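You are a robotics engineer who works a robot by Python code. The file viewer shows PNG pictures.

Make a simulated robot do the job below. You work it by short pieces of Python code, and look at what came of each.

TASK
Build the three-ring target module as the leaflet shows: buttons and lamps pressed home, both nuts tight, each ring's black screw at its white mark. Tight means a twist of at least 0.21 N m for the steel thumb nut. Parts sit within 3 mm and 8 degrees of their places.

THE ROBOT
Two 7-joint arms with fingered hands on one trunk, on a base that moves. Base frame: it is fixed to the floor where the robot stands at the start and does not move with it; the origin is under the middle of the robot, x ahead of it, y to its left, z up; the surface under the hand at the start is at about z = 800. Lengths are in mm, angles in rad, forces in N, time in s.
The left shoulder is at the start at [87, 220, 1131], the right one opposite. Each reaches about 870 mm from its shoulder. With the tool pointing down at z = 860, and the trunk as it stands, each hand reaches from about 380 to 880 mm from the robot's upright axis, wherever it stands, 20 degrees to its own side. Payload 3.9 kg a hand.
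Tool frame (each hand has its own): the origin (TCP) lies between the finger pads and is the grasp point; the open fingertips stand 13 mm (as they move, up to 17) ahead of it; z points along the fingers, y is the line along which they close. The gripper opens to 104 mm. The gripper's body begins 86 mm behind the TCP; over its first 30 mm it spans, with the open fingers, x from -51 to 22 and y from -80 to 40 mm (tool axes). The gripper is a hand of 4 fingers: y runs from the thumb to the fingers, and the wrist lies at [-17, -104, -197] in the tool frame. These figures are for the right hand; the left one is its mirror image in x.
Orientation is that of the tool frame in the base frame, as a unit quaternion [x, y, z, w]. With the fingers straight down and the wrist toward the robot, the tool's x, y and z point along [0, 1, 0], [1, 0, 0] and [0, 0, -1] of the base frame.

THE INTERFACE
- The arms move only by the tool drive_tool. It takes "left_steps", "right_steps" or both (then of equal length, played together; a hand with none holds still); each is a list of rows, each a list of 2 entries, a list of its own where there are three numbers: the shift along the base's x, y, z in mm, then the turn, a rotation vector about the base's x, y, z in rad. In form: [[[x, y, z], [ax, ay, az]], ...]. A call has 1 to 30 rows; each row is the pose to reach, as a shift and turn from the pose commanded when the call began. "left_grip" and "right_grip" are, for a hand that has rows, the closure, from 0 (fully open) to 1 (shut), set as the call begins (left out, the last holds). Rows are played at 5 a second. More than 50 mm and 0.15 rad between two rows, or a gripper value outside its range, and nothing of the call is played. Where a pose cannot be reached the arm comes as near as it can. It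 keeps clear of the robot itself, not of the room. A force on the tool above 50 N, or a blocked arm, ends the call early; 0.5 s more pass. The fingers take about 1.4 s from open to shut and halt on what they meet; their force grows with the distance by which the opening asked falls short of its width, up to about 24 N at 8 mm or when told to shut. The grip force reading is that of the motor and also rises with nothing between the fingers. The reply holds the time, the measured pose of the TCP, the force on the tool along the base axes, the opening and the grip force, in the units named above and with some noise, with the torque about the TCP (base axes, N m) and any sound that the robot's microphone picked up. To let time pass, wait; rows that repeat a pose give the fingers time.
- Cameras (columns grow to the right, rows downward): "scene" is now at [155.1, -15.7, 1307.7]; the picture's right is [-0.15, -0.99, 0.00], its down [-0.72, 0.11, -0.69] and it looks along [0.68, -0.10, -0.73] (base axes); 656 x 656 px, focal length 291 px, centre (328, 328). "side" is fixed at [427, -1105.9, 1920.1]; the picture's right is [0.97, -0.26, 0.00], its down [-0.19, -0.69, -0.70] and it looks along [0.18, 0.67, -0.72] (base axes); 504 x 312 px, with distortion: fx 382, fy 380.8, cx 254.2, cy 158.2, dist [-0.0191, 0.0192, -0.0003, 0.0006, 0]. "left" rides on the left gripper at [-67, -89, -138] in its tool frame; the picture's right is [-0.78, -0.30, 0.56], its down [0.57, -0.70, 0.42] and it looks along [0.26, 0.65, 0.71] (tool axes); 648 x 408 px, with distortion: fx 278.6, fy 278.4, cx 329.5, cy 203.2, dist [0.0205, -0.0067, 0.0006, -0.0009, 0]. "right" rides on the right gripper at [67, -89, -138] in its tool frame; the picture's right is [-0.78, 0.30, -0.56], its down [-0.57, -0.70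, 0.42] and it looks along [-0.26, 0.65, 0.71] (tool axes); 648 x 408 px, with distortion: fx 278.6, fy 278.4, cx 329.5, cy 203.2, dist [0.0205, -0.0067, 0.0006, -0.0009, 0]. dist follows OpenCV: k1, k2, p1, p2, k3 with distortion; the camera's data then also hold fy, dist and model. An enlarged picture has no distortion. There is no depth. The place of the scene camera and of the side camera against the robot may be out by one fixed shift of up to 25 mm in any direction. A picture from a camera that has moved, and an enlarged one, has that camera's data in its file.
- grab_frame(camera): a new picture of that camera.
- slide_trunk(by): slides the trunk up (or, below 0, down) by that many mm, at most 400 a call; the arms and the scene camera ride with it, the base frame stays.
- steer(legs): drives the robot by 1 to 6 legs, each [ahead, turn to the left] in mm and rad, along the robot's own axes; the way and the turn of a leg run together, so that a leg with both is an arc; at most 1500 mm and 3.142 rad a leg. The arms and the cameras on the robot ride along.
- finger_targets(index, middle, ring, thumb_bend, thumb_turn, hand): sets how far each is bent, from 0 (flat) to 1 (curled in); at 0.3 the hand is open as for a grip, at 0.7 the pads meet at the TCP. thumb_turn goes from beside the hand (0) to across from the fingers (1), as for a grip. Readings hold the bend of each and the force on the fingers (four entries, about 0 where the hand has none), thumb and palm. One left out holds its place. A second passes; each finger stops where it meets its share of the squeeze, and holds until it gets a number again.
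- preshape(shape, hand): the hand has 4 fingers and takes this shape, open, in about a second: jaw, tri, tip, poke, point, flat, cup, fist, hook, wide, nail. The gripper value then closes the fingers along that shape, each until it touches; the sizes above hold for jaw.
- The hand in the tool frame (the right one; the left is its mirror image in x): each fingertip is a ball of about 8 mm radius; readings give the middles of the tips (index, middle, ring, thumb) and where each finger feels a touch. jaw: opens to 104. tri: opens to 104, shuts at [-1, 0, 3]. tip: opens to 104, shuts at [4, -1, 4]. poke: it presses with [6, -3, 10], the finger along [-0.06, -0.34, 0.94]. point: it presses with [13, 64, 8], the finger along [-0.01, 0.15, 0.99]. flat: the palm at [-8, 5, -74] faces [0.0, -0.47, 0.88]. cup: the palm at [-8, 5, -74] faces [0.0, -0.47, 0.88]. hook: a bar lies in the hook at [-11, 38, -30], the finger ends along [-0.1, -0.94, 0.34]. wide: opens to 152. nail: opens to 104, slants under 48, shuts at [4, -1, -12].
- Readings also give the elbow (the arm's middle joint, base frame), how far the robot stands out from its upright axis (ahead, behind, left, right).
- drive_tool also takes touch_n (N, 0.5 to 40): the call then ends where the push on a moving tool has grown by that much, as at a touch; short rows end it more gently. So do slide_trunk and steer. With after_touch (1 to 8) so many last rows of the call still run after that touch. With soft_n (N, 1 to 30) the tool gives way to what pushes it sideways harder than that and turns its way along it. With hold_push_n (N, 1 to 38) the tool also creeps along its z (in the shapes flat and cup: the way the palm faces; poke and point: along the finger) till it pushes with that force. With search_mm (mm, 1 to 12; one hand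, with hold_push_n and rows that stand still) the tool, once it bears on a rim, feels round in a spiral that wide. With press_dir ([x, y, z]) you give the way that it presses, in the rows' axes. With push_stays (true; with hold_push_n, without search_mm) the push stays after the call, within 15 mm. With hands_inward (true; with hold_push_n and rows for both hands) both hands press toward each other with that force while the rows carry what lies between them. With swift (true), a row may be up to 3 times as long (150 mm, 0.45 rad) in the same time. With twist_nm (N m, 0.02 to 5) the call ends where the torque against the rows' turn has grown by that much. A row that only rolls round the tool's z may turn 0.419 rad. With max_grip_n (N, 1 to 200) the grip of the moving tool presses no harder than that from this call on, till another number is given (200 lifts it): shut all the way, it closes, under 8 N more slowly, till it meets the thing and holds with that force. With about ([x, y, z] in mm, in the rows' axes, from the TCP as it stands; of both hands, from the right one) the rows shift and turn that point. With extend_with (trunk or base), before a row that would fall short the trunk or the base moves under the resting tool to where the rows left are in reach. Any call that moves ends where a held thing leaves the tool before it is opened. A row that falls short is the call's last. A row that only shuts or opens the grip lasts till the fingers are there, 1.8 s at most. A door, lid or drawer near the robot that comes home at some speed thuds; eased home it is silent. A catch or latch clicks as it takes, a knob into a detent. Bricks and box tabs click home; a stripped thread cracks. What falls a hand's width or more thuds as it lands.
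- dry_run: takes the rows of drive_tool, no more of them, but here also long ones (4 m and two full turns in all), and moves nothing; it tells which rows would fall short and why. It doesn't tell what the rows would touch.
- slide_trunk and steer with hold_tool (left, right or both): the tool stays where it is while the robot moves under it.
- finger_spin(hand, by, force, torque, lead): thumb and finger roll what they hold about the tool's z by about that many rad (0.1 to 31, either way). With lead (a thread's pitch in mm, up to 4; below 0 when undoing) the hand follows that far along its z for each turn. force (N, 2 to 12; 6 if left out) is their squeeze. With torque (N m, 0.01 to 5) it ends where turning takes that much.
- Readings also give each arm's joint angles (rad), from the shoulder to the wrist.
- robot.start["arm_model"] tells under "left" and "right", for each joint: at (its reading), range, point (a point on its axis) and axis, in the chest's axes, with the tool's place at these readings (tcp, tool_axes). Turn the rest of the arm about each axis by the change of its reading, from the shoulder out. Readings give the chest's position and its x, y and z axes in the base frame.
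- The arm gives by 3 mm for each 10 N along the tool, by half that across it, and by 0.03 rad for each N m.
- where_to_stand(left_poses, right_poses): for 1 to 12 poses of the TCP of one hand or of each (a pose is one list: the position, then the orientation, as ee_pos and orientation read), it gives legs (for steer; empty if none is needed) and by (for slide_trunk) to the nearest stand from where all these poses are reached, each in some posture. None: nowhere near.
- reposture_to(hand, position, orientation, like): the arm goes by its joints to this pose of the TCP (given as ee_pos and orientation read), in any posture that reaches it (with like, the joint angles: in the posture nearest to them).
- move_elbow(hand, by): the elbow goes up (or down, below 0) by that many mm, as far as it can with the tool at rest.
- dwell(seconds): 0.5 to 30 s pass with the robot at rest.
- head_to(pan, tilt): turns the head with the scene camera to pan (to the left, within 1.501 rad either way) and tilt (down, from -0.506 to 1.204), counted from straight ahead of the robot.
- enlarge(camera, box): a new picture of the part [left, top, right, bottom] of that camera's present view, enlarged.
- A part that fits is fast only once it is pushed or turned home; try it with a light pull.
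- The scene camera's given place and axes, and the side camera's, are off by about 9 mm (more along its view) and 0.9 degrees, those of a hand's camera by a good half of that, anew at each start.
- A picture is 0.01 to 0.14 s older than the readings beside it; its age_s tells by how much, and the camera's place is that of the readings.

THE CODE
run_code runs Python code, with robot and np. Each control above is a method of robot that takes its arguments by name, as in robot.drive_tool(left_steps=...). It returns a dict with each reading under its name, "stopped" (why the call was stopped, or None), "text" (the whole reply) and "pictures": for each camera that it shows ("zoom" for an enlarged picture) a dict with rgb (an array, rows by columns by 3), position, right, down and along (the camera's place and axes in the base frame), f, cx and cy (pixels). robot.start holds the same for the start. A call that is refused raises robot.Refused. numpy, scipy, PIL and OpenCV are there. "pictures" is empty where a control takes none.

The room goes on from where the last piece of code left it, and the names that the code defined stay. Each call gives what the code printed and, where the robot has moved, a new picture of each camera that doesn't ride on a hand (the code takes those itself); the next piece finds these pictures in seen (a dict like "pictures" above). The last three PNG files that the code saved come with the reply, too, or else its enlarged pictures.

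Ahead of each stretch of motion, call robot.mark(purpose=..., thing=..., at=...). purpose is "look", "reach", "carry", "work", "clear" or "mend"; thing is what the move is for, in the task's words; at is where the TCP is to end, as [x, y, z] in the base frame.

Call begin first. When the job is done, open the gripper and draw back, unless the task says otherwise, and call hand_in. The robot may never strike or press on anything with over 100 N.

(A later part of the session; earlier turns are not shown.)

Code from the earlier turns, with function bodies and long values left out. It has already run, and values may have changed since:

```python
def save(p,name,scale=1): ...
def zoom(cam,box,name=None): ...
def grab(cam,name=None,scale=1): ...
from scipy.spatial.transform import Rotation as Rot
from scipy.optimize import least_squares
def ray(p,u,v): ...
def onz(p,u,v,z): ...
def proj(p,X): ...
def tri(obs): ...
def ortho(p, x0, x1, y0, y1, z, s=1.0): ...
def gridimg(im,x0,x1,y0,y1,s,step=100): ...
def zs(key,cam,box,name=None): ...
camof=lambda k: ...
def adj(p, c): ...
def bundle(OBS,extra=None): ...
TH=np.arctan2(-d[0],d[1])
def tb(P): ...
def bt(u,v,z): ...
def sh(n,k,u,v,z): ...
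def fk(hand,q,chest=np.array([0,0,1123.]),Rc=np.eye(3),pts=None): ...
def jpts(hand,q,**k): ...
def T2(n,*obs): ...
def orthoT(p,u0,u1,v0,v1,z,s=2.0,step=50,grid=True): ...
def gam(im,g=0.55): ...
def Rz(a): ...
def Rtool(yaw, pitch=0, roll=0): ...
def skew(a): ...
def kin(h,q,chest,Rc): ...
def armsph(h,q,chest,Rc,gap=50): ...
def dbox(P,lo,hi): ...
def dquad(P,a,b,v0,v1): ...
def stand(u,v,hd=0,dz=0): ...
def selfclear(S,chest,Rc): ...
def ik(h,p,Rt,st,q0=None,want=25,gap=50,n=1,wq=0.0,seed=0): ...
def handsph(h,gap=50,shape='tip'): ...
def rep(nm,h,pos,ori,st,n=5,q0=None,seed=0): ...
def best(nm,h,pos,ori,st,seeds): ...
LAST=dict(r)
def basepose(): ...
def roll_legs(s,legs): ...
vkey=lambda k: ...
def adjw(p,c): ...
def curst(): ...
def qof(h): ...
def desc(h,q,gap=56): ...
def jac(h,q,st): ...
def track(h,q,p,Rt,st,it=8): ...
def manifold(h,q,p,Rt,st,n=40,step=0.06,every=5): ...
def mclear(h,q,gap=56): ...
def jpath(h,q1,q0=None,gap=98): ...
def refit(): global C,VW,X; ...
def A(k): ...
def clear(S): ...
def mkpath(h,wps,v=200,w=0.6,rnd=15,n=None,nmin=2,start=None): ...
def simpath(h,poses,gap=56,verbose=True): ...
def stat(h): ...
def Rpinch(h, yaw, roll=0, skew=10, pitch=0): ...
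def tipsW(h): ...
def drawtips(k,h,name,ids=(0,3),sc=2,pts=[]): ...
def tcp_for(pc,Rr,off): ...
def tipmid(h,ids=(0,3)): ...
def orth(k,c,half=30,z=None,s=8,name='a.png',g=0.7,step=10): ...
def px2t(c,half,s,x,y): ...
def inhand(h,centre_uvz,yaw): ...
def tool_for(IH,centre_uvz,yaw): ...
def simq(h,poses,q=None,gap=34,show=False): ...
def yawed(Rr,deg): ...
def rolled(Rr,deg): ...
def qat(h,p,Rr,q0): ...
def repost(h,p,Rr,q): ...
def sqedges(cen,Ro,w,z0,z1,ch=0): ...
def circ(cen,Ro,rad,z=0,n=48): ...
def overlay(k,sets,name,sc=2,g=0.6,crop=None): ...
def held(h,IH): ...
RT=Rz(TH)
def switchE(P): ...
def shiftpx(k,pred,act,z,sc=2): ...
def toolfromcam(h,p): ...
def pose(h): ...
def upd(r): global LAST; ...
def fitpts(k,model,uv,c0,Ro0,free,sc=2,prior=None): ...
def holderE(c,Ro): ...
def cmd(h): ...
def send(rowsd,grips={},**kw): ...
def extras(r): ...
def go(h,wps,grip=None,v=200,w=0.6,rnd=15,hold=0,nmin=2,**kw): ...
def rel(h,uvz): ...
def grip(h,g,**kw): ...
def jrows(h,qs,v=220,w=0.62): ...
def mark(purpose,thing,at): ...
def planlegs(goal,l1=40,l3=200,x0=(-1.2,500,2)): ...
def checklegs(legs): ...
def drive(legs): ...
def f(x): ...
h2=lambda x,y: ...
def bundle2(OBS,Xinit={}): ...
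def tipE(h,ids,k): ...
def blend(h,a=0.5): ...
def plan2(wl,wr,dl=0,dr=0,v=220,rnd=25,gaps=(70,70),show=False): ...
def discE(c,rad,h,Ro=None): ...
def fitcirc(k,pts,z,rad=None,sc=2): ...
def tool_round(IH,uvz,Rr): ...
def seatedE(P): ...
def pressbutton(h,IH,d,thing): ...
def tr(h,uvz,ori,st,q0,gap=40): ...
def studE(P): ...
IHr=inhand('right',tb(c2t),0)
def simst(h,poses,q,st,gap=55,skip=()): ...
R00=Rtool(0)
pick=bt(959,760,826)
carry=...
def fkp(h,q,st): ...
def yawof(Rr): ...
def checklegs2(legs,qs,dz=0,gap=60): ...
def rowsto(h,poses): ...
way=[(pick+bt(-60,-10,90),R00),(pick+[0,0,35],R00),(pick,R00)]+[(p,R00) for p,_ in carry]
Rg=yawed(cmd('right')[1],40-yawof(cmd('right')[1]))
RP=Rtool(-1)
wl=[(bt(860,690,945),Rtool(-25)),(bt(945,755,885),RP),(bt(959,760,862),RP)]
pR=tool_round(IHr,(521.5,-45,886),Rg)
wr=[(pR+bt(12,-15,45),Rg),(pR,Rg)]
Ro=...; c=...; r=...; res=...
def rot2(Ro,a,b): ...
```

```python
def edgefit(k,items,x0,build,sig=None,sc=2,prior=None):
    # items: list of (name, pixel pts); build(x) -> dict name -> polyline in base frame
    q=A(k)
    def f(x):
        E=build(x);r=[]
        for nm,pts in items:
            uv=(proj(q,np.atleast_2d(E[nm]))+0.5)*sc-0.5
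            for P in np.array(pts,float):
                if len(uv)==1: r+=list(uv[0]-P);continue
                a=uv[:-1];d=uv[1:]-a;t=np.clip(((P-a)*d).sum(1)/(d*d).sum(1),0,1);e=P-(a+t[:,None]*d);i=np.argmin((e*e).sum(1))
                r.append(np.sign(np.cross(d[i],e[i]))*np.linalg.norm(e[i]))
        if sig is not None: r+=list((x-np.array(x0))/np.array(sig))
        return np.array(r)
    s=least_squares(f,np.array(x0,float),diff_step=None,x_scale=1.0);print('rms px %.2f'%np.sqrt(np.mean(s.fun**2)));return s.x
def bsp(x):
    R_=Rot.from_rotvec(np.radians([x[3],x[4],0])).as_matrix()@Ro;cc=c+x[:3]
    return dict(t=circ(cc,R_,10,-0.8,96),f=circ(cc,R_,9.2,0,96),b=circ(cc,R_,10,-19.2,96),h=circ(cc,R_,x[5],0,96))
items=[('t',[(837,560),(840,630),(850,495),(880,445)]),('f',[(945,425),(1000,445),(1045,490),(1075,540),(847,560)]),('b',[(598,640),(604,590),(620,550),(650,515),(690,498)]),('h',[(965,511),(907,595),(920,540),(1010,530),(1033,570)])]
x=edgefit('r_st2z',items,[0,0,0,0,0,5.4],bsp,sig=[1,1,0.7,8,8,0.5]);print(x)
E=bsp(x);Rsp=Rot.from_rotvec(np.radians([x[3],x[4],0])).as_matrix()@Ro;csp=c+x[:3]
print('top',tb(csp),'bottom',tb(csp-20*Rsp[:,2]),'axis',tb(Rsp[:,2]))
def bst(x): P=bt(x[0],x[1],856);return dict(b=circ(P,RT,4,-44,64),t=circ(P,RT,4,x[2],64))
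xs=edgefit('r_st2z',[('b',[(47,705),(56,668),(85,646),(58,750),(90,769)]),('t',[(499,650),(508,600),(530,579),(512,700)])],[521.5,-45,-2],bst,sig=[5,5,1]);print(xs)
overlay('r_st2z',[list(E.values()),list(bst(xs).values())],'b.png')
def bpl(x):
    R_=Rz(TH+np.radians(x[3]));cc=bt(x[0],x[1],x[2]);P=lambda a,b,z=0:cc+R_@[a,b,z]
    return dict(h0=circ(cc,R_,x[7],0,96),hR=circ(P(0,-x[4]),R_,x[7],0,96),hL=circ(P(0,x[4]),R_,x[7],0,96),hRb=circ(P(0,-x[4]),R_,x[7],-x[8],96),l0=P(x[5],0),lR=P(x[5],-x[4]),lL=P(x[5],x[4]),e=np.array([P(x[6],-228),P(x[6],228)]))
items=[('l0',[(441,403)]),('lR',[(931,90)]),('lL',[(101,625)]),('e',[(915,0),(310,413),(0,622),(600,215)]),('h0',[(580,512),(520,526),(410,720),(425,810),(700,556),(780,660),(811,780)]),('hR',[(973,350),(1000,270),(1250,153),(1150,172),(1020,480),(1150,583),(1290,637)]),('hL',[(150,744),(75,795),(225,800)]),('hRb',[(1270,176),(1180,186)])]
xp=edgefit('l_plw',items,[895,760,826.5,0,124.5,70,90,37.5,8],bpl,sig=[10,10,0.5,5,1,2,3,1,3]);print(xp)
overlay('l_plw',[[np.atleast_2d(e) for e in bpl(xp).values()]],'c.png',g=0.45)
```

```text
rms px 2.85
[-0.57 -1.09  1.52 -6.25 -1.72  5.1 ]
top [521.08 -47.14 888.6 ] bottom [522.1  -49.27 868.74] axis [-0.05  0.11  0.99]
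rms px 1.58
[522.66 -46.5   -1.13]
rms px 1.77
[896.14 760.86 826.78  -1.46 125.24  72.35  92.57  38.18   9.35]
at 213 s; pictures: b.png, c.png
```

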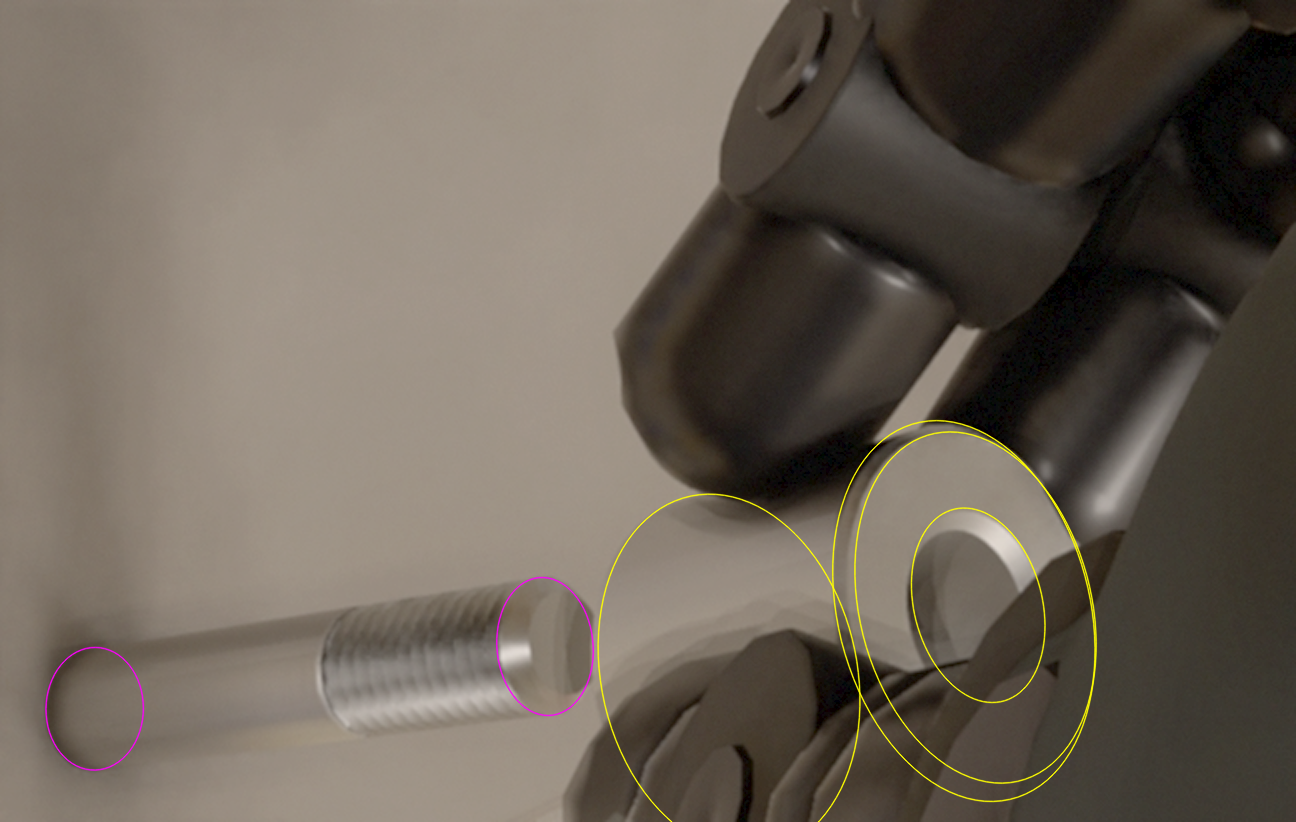

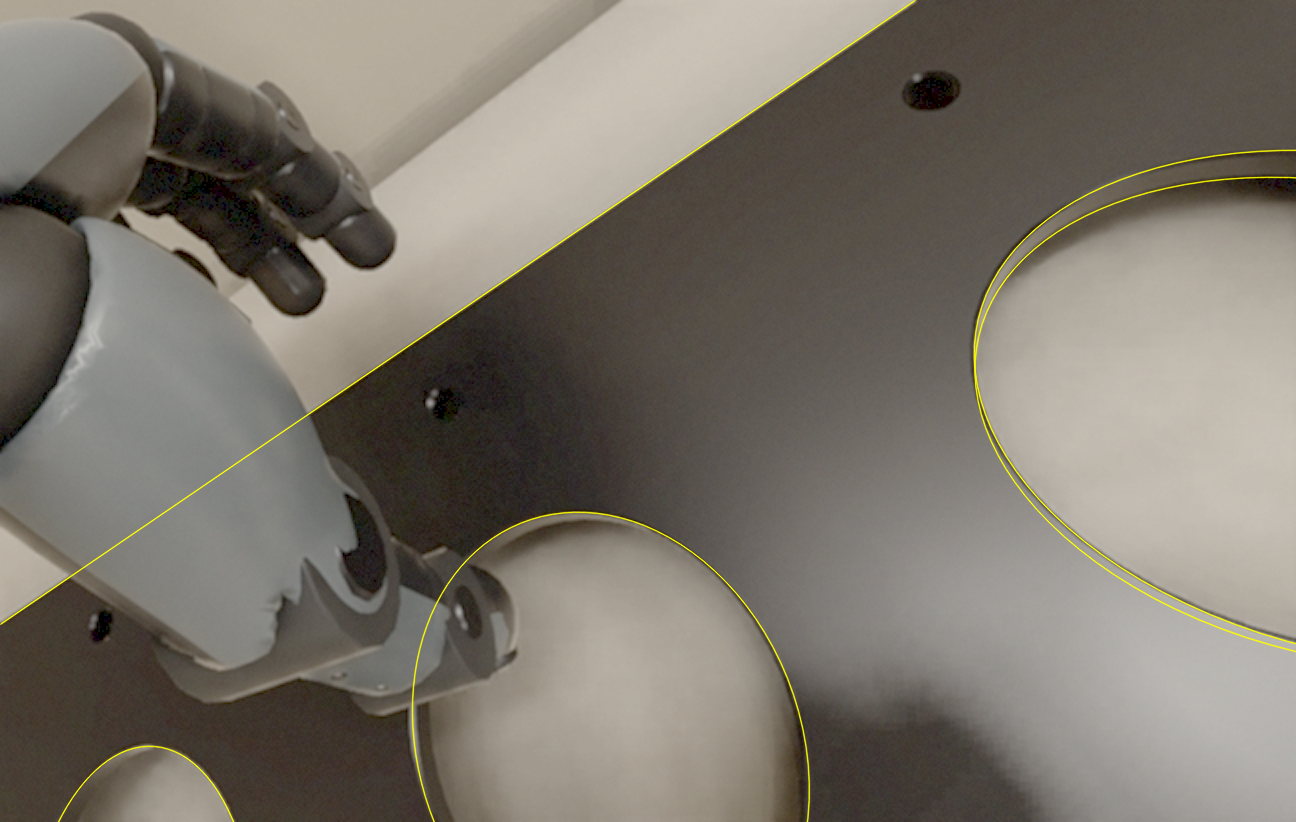

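```python
print(LAST['left_fingertips'])
p,Rr=pose('right');IHr=(Rr.T@(csp-p),Rr.T@Rsp)
ax=Rsp[:,2];rv=np.cross(ax,[0,0,1]);Rg2=Rot.from_rotvec(rv/np.linalg.norm(rv)*np.arcsin(np.linalg.norm(rv))).as_matrix()@Rr
pR=tool_round(IHr,(522.3,-46.2,880),Rg2)
PL=dict(c=bt(896.1,760.9,826.8),R=Rz(TH+np.radians(-1.46)))
RP=Rtool(-1.46,0);test=Rtool(-1.46,1.5)
if (test@[0,-35,0])[2]<0: RP=test
else: RP=Rtool(-1.46,-1.5)
pP=PL['c']+PL['R']@[65.4,0,0];pP[2]=824
blend('left',0.5);blend('right',0.5)
rl,psl=mkpath('left',[(pP+[0,0,20],RP),(pP,RP)],v=25,rnd=3,start=cmd('left'),n=10);rr,psr=mkpath('right',[(pR,Rg2)],start=cmd('right'),n=6);rr+=[rr[-1]]*4
print(simq('right',psr,gap=25))
r=send({'left':rl,'right':rr},touch_n=3)
zs('r_st2z','right',[275,215,345,285]);c,Ro=held('right',IHr);print(tb(c),tb(Ro[:,2]))
overlay('r_st2z',[discE(c,10,20,Ro),studE(bt(522.3,-46.2,856))],'b.png')
zs('l_pl','left',[270,140,430,300]);overlay('l_pl',[[np.atleast_2d(e) for e in bpl(xp).values()],tipE('left',(0,1,2,3),'l_pl')],'a.png',g=0.45);print(tb(tipsW('left')))
zs('sc_plM','scene',[0,400,100,500]);overlay('sc_plM',[[np.atleast_2d(e) for e in bpl(xp).values()],tipE('left',(0,1,2,3),'sc_plM')],'c.png',g=0.45)
```

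```text
[[-10.9, 42.6, 4.0], [11.1, 42.7, 4.4], [33.1, 43.1, 1.2], [-1.4, -44.3, 2.9]]
{'q': array([-0.74,  1.15, -0.19,  2.3 ,  0.93, -0.45, -0.62]), 'emax': np.float64(0.0), 'clear': 41, 'own': 134, 'dq': np.float64(0.06)}
left t 215.5 stopped None tcp [961.47 760.04 825.37] yaw -1.7 F [1.0, 0.1, -0.9] T [0.02, 0.05, 0.0] gap 69.5 gf 0.0 [0.0, 0.0, 0.0, 0.0, 0.0, 0.1]
  q [ 0.14  1.03 -0.49  1.16  0.96 -0.44  0.29] rm plate 15 108 hand plate 10 6 own 229 elb [ 541.  744. 1176.]
  off cmd [-0.01  0.8   1.37] [ 0.12  0.29 -0.21]
right t 215.5 stopped None tcp [521.22 -40.72 875.88] yaw 40.0 F [0.6, -0.2, -0.1] T [0.01, 0.02, 0.02] gap 11.3 gf 9.7 [1.8, 8.1, 0.0, 0.0, 9.3, 0.0]
  q [-0.74  1.15 -0.19  2.3   0.92 -0.46 -0.61] rm r1 15 117 hand r1 10 32 own 154 elb [ 117. -110. 1243.]
  off cmd [ 1.46 -0.18  0.38] [-0.17  0.15 -0.16]
   right_touch : [[2.9, 6.3, 4.6], [-10.8, 8.8, 3.1], None, [-1.5, -9.0, 2.4]]
   stops so far : 1
[523.75 -46.37 880.39] [0. 0. 1.]
[[1003.8   747.9   822.24]
 [1004.55  769.89  821.87]
 [1005.53  791.87  825.1 ]
 [ 917.21  759.93  821.54]]
at 215 s; pictures: scene, side, b.png, a.png, c.png
```

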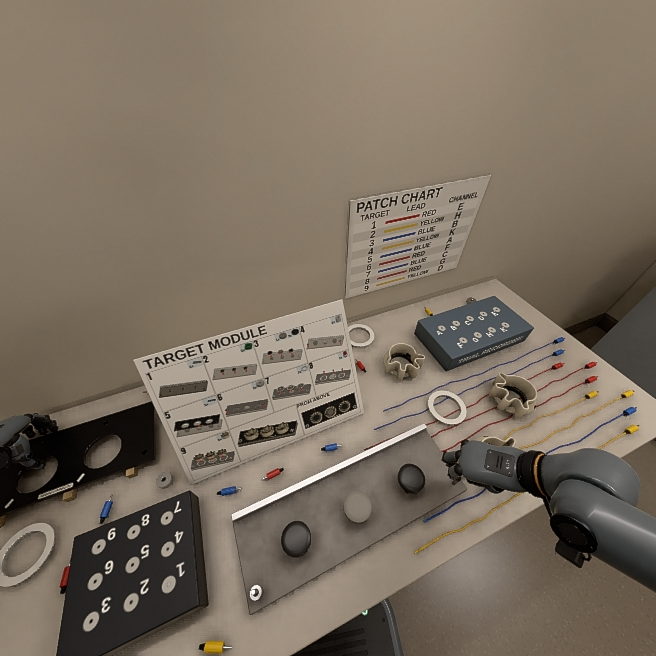

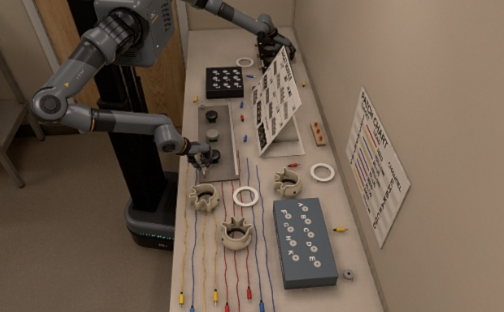

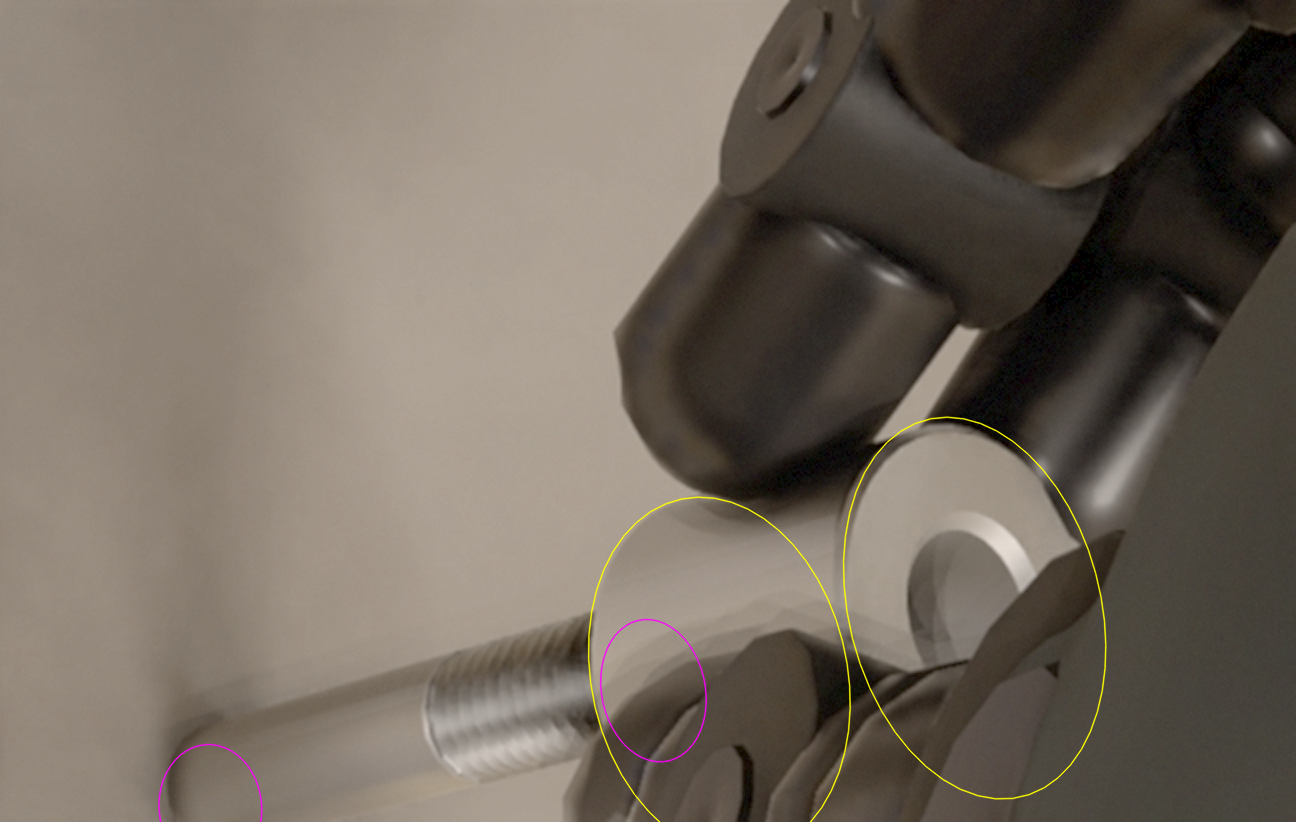

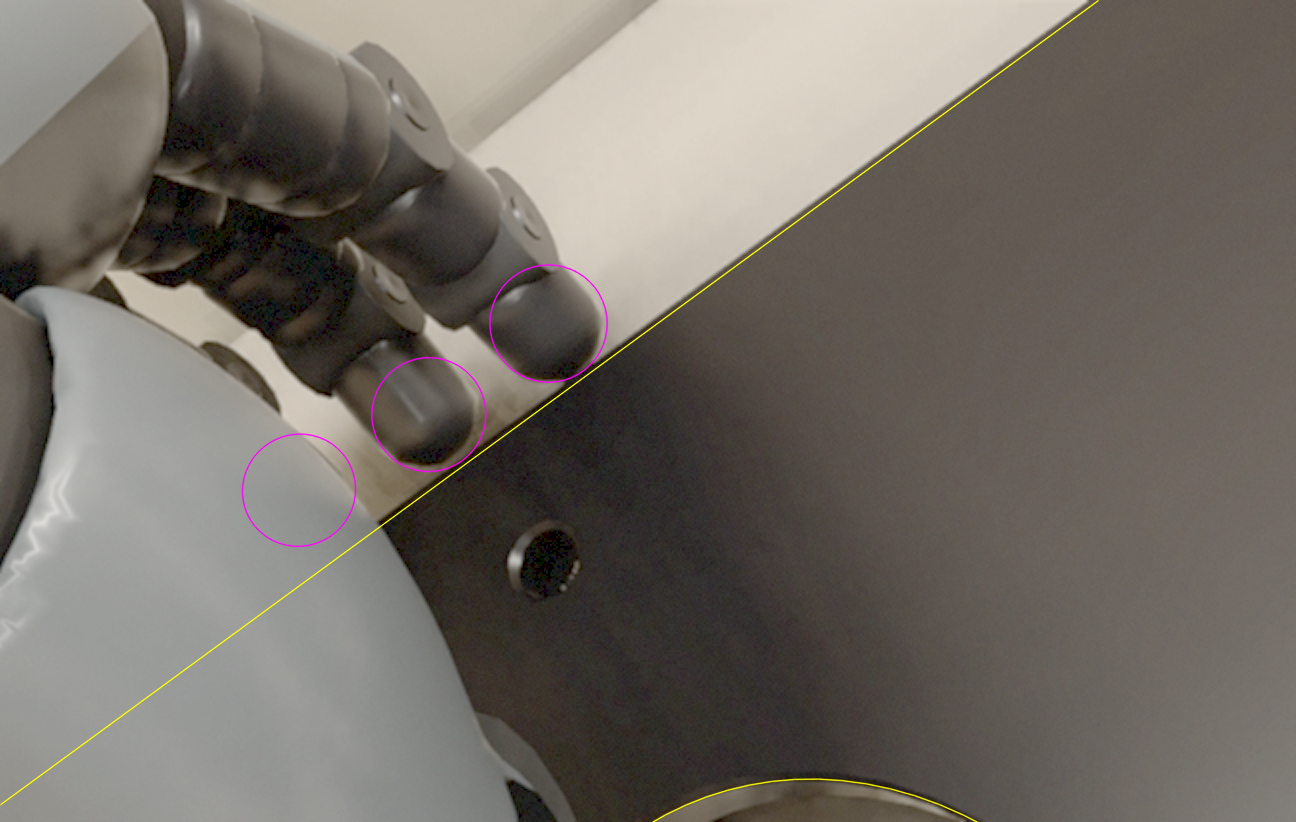

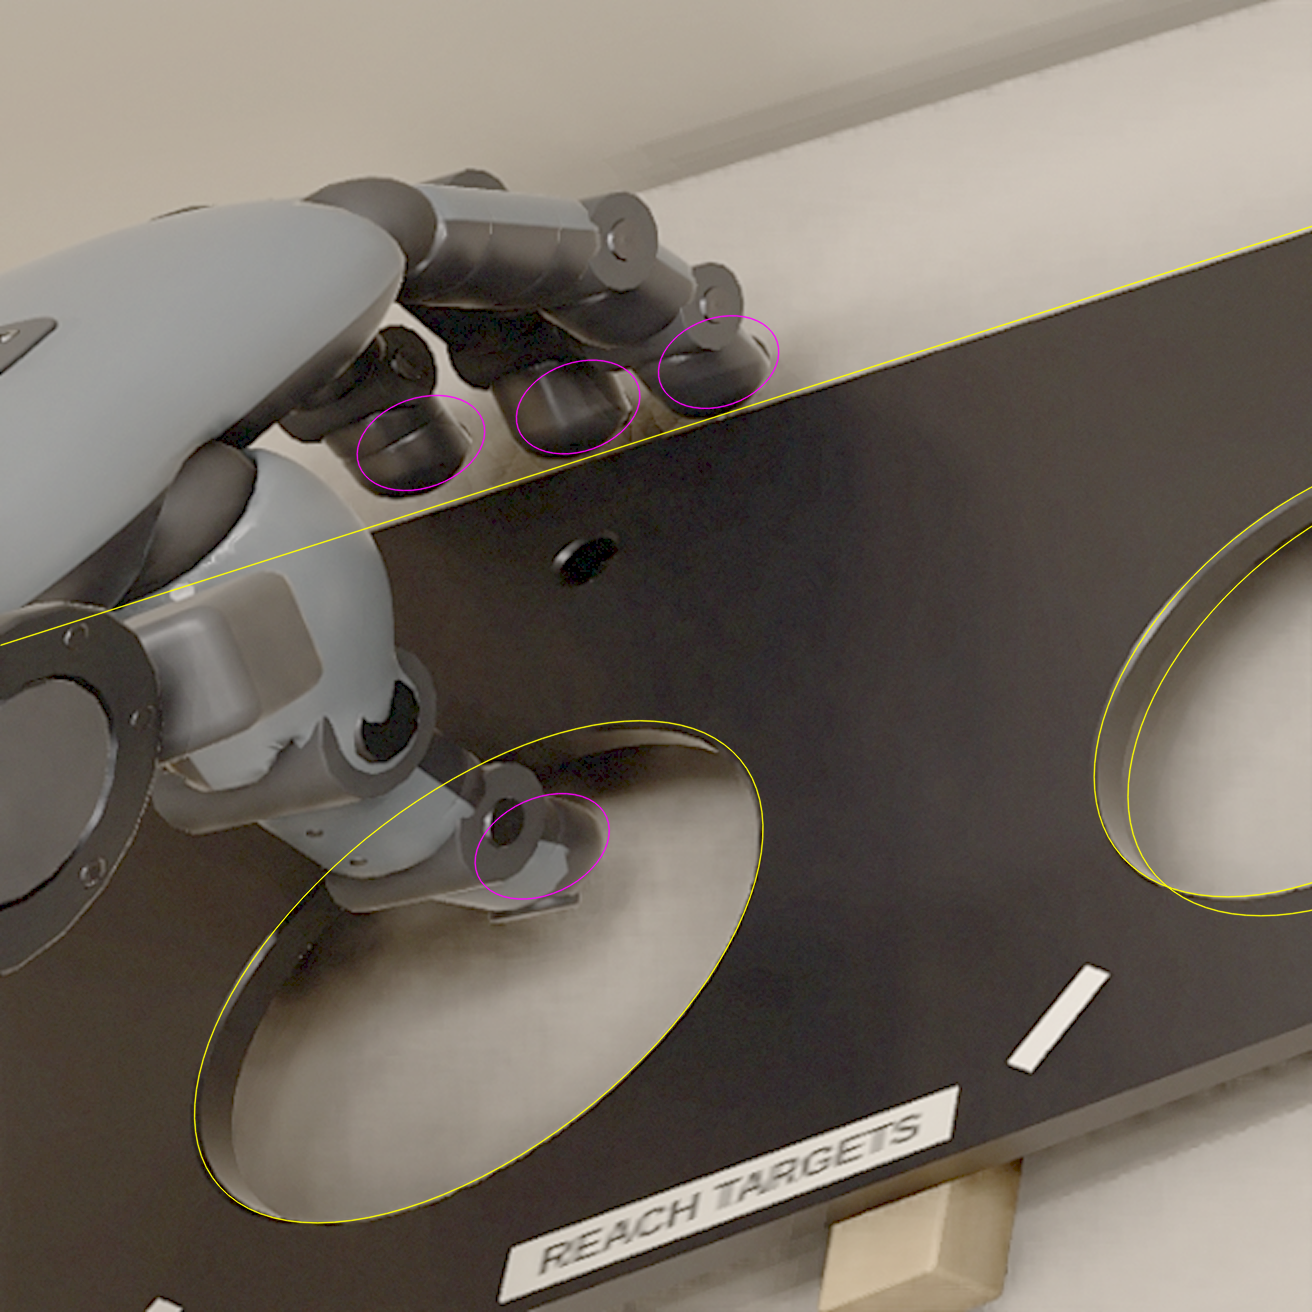

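```python
def bst2(x): P=bt(x[0],x[1],856);return dict(b=circ(P,RT,4,-44,64),m=circ(P,RT,4,x[2],64))
xs=edgefit('r_st2z',[('b',[(168,780),(178,742),(215,714)]),('m',[(424,712),(432,678),(450,657),(440,755),(470,778)])],[522.3,-46.2,-16],bst2,sig=[5,5,1.5]);print(xs)
d=bt(xs[0],xs[1],0)-np.r_[c[:2],0];print(tb(d))
p0=cmd('right')[0]+d*0.8
mark('carry','second spacer',p0+[0,0,-48])
r=go('right',[(p0+[0,0,-2],None),(p0+[0,0,-49],None)],v=25,rnd=0,touch_n=4)
zs('r_st2z','right',[215,170,355,310]);c,Ro=held('right',IHr);print(tb(c),tb(Ro[:,2]))
overlay('r_st2z',[discE(c,10,20,Ro),studE(bt(xs[0],xs[1],856))],'b.png')
```

```text
rms px 2.25
[523.59 -44.94 -16.86]
[-0.17  1.43  0.  ]
right t 218.4 stopped None tcp [520.43 -40.6  828.36] yaw 40.1 F [-0.6, 0.5, 2.7] T [-0.05, 0.0, -0.04] gap 12.7 gf 14.3 [2.4, 8.3, 0.0, 0.0, 10.8, 0.0]
  q [-0.63  1.07 -0.34  2.16  0.89 -0.42 -0.67] rm r1 15 70 hand r1 9 20 own 162 elb [ 127. -103. 1212.]
  off cmd [ 0.81 -1.21  1.86] [-0.3   0.24 -0.11]
   right_touch : [[2.6, 6.1, 3.9], [-10.0, 9.4, 2.4], None, [-2.0, -8.5, 2.5]]
   stops so far : 1
[522.98 -46.24 832.88] [0.   0.01 1.  ]
at 218 s; pictures: scene, side, b.png
```

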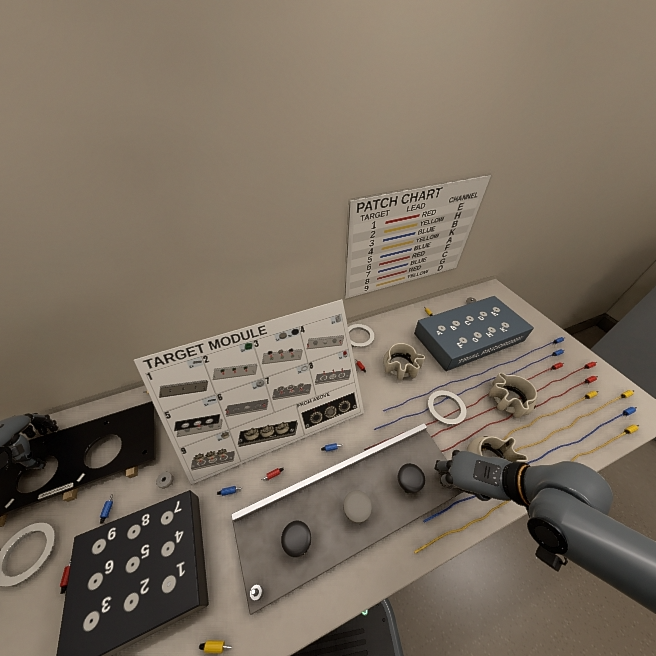

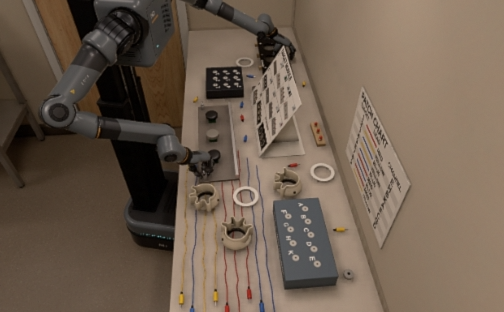

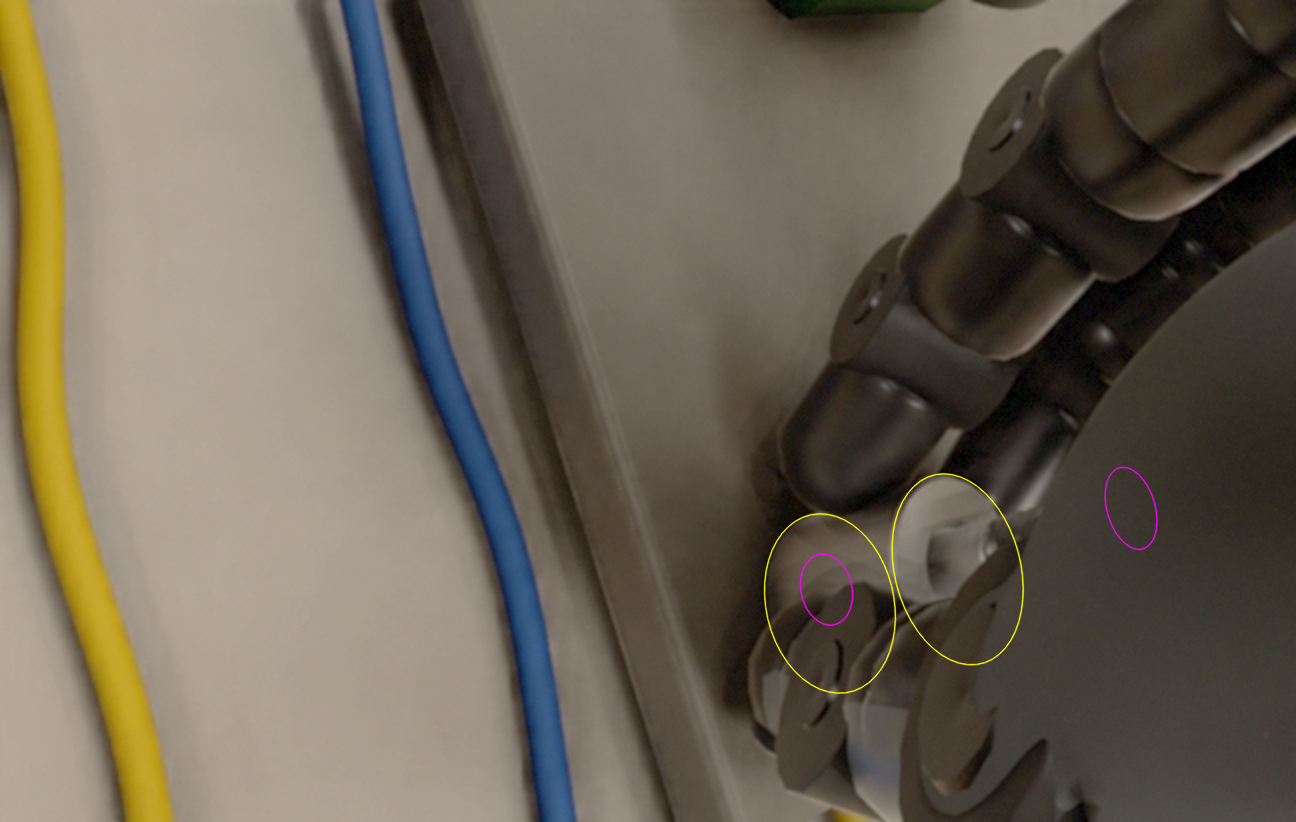

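```python
p0=cmd('right')[0]
wr=[(p0+[0,0,50],None),(bt(500,-100,920),Rtool(42,0,-5)),(bt(490,-155,930),Rtool(45,0,0))]
out,dm,res=plan2([(cmd('left')[0]+[0,0,-0.5],None)],wr,dr=2,gaps=(60,40),rnd=15,v=170)
if res['right']['emax']<2:
    mark('clear','second spacer',wr[-1][0])
    r=send(out,{'left':1,'right':0.62},max_grip_n=200)
    print(LAST['left_fingertips'],tb(tipsW('left')))
    zs('l_pl','left',[270,140,430,300]);overlay('l_pl',[[np.atleast_2d(e) for e in bpl(xp).values()],tipE('left',(0,1,2,3),'l_pl')],'a.png',g=0.45)
    zs('sc_plM','scene',[0,400,100,500]);overlay('sc_plM',[[np.atleast_2d(e) for e in bpl(xp).values()],tipE('left',(0,1,2,3),'sc_plM')],'c.png',g=0.45)
    grab('right','b.png',2)
```

```text
rows 11 arms apart 542
left {'q': array([ 0.14,  1.02, -0.49,  1.16,  0.94, -0.43,  0.31]), 'emax': np.float64(0.0), 'clear': 3, 'own': 228, 'dq': np.float64(0.02)}
right {'q': array([-0.85,  1.47,  0.26,  2.04,  2.05, -0.75, -1.29]), 'emax': np.float64(0.0), 'clear': 23, 'own': 156, 'dq': np.float64(0.42)}
left t 221.8 stopped None tcp [961.38 760.18 825.  ] yaw -1.7 F [0.8, -0.5, 1.1] T [-0.02, 0.04, -0.02] gap 45.5 gf 24.0 [13.1, 7.6, 3.5, 0.0, 23.7, 0.0]
  q [ 0.14  1.03 -0.49  1.17  0.96 -0.45  0.3 ] rm plate 15 108 hand plate 10 6 own 230 elb [ 539.  745. 1175.]
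  off cmd [-0.09  0.94  1.5 ] [ 0.11  0.33 -0.23]
right t 221.8 stopped None tcp [ 490.19 -155.41  929.3 ] yaw 44.8 F [0.2, 0.3, -0.1] T [0.0, 0.02, -0.02] gap 40.2 gf 0.0 [0.0, 0.1, 0.0, 0.0, 0.0, 0.0]
  q [-0.83  1.38  0.27  2.04  1.96 -0.81 -1.25] ] arm r1 15 172 hand r1 10 69 own 260 elb [ 141. -145. 1309.]
  off cmd [ 0.19 -0.41 -0.7 ] [-0.   -0.1  -0.15]
   left_touch : [[-10.1, 26.4, 4.1], [10.7, 27.6, 4.5], [32.4, 27.7, -0.6], [0.0, -26.9, 2.8]]
   stops so far : 1
[[-10.1, 32.2, 4.2], [11.3, 33.1, 3.2], [31.5, 32.8, 0.5], [-0.2, -33.2, 2.9]] [[993.35 749.13 821.44]
 [994.86 770.49 822.48]
 [995.1  790.69 825.19]
 [928.26 760.96 821.43]]
at 222 s; pictures: scene, side, a.png, c.png, b.png
```

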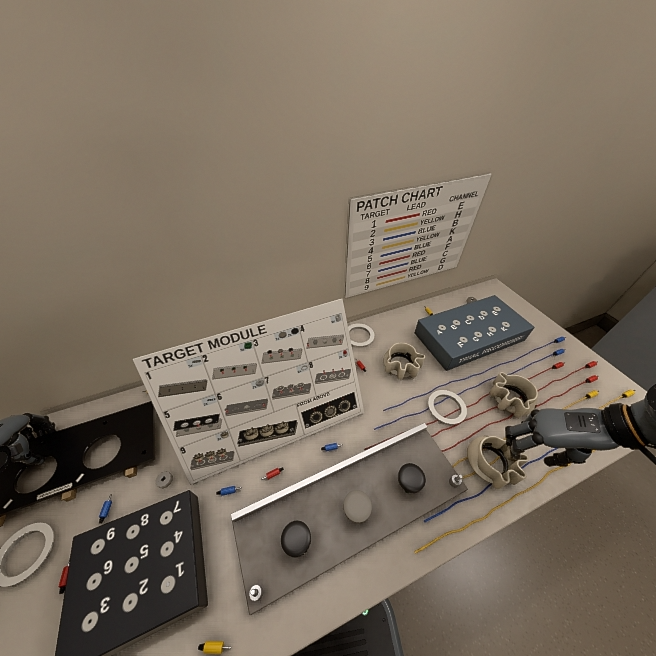

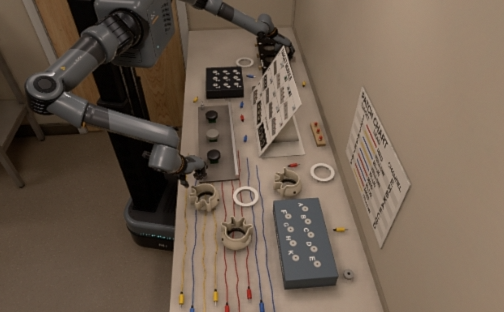

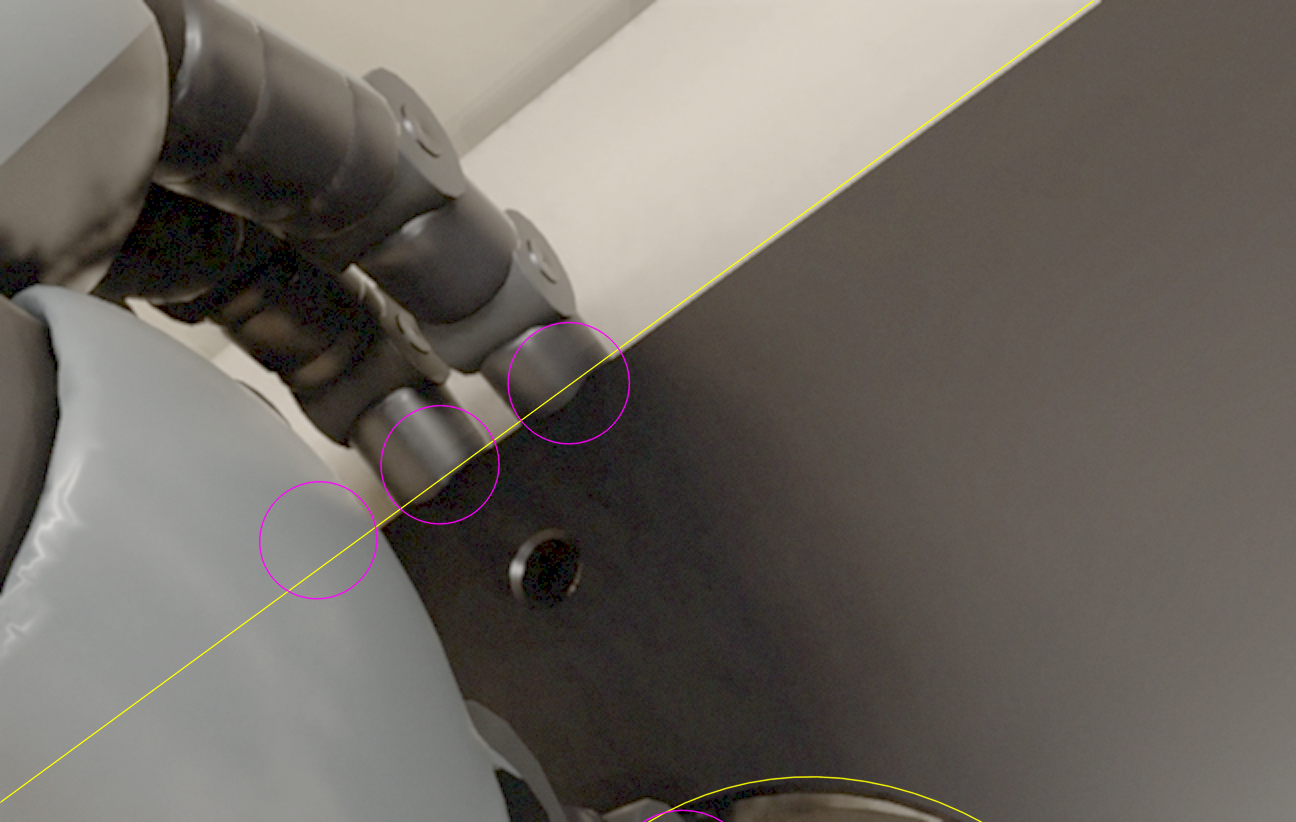

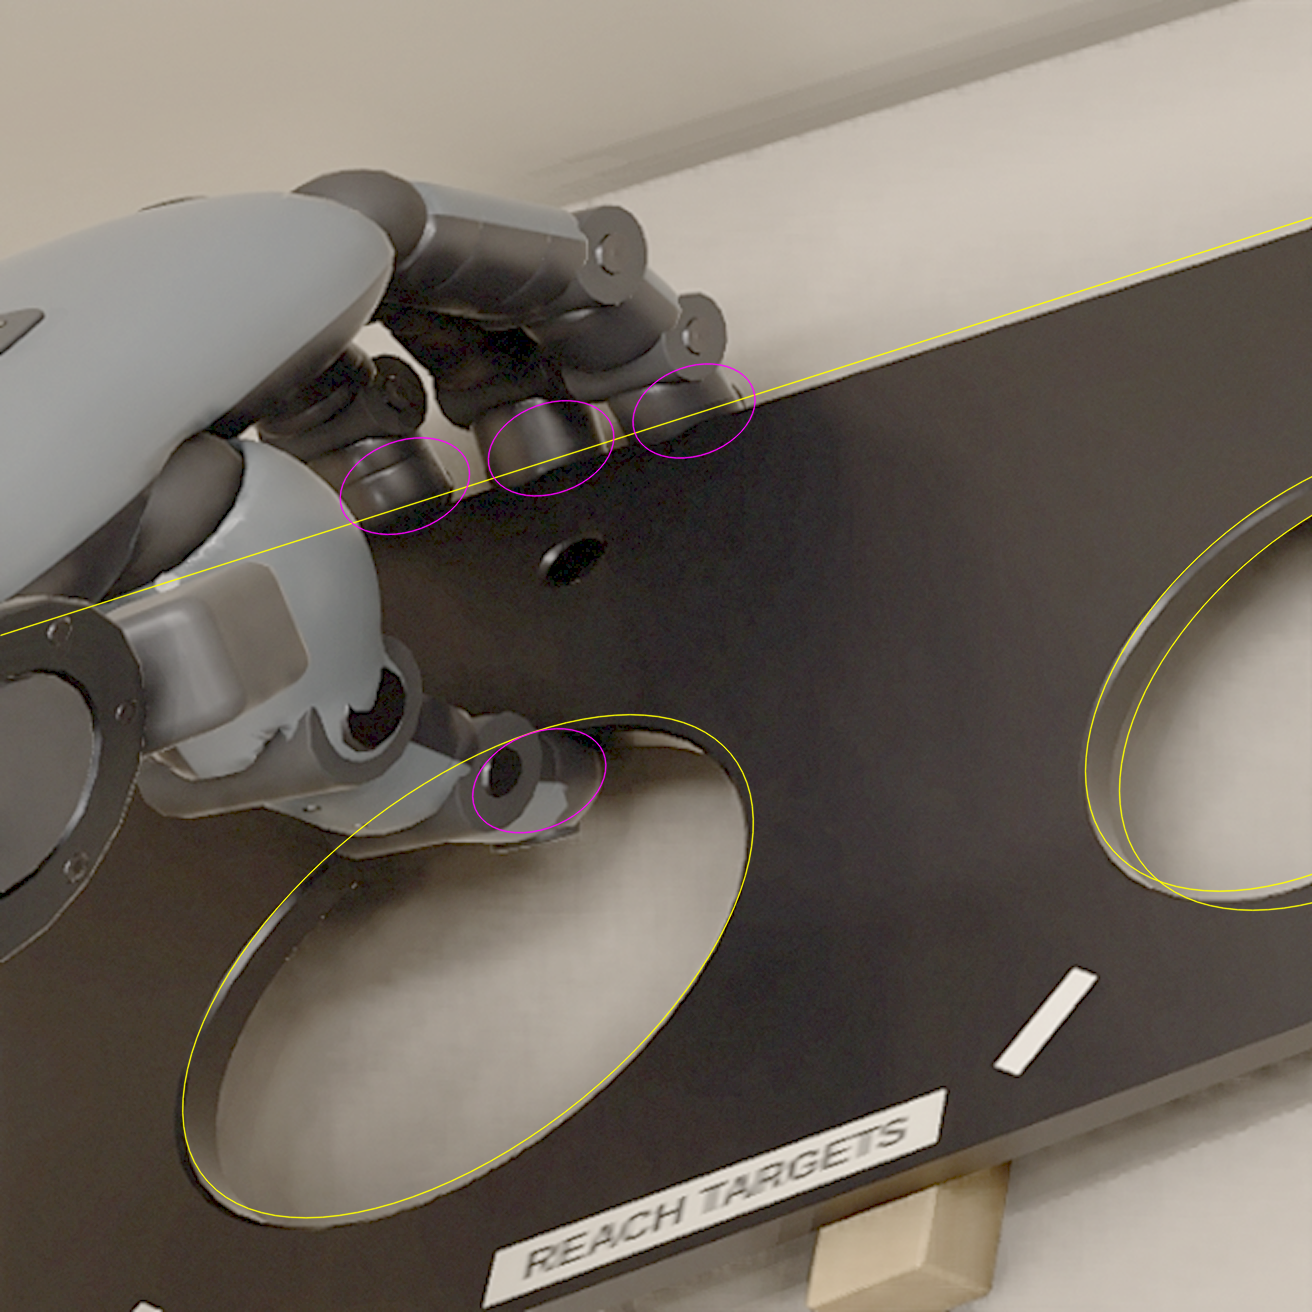

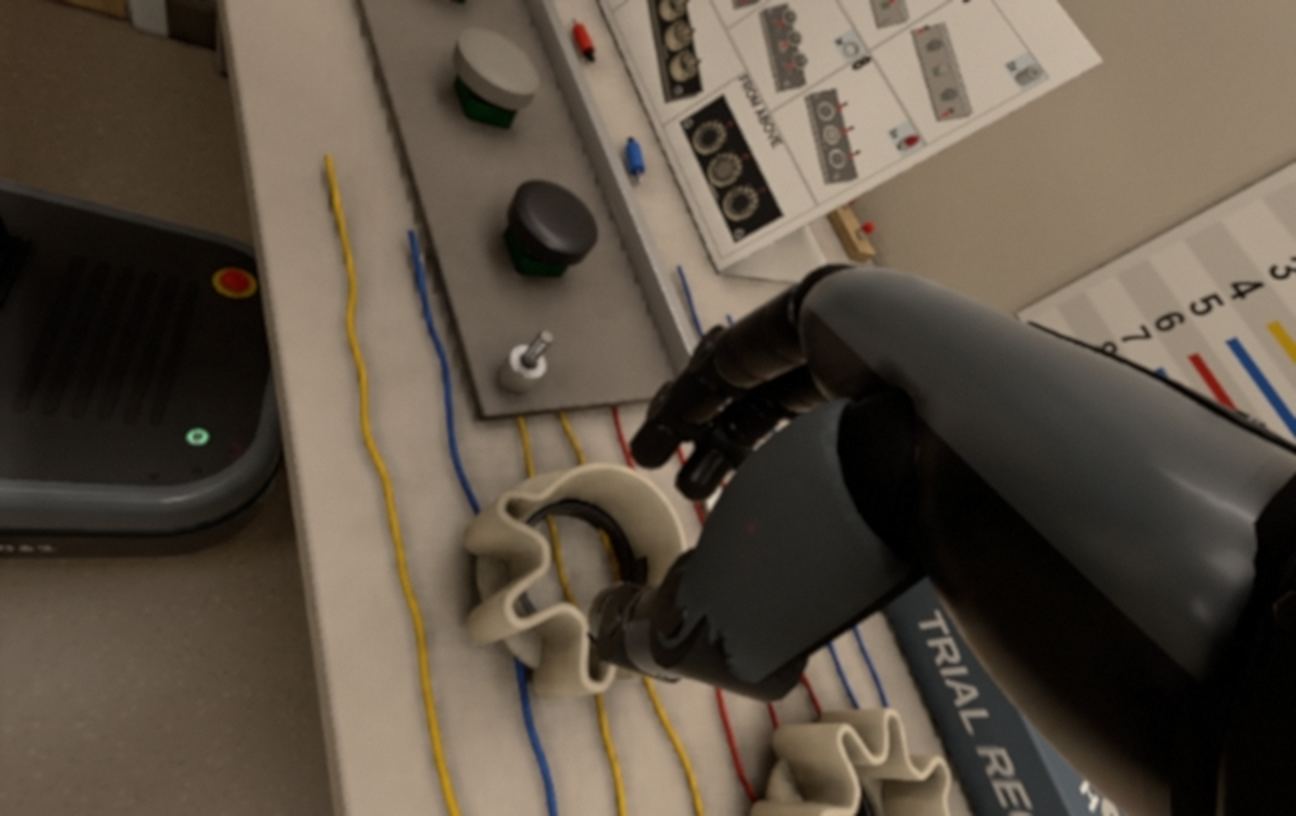

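```python
p,Rr=pose('left');IHp=(Rr.T@(bt(894.8,761,826.8)-p),Rr.T@PL['R'])
mark('carry','top plate',rel('left',(0,0,22)))
r=go('left',[(rel('left',(0,0,22)),None)],v=25,hold=2)
def plateE(cc,R_):
    P=lambda a,b,z=0:cc+R_@[a,b,z]
    return [circ(P(0,b),R_,38,0,64) for b in(-125,0,125)]+[np.array([P(92,-228),P(92,228),P(-63,228),P(-63,-228),P(92,-228)])]+[circ(P(72,b),R_,5) for b in(-125,0,125)]+[circ(P(-41,b),R_,5) for b in(-212,212)]
c,Ro=held('left',IHp)
zs('l_plw','left',[330,120,648,408]);overlay('l_plw',[plateE(c,Ro)],'a.png',g=0.45)
zs('sc_plM','scene',[0,370,180,550]);overlay('sc_plM',[plateE(c,Ro)],'c.png',g=0.45)
print(LAST['left_fingertips'],LAST['left_touch'])
```

```text
left t 224.2 stopped None tcp [961.76 759.4  846.3 ] yaw -1.6 F [0.9, 0.0, -6.4] T [-0.06, -0.25, 0.01] gap 44.1 gf 23.9 [12.7, 7.1, 2.8, 0.0, 22.8, 0.1]
  q [ 0.1   1.08 -0.45  1.25  0.94 -0.47  0.35] rm plate 15 128 hand plate 10 27 own 236 elb [ 533.  757. 1184.]
  off cmd [0.28 0.17 0.8 ] [-0.17 -0.25 -0.1 ]
   left_mean force : [0.1, -0.04, -5.63]
   left_touch : [[-9.7, 26.8, 4.4], [10.0, 26.8, 3.8], [33.0, 27.1, 1.1], [-0.6, -26.8, 2.6]]
   stops so far : 1
[[-10.1, 32.2, 4.2], [10.2, 32.4, 4.0], [31.5, 32.8, 0.5], [-0.2, -33.2, 2.9]] [[-9.7, 26.8, 4.4], [10.0, 26.8, 3.8], [33.0, 27.1, 1.1], [-0.6, -26.8, 2.6]]
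at 224 s; pictures: scene, side, a.png, c.png
```

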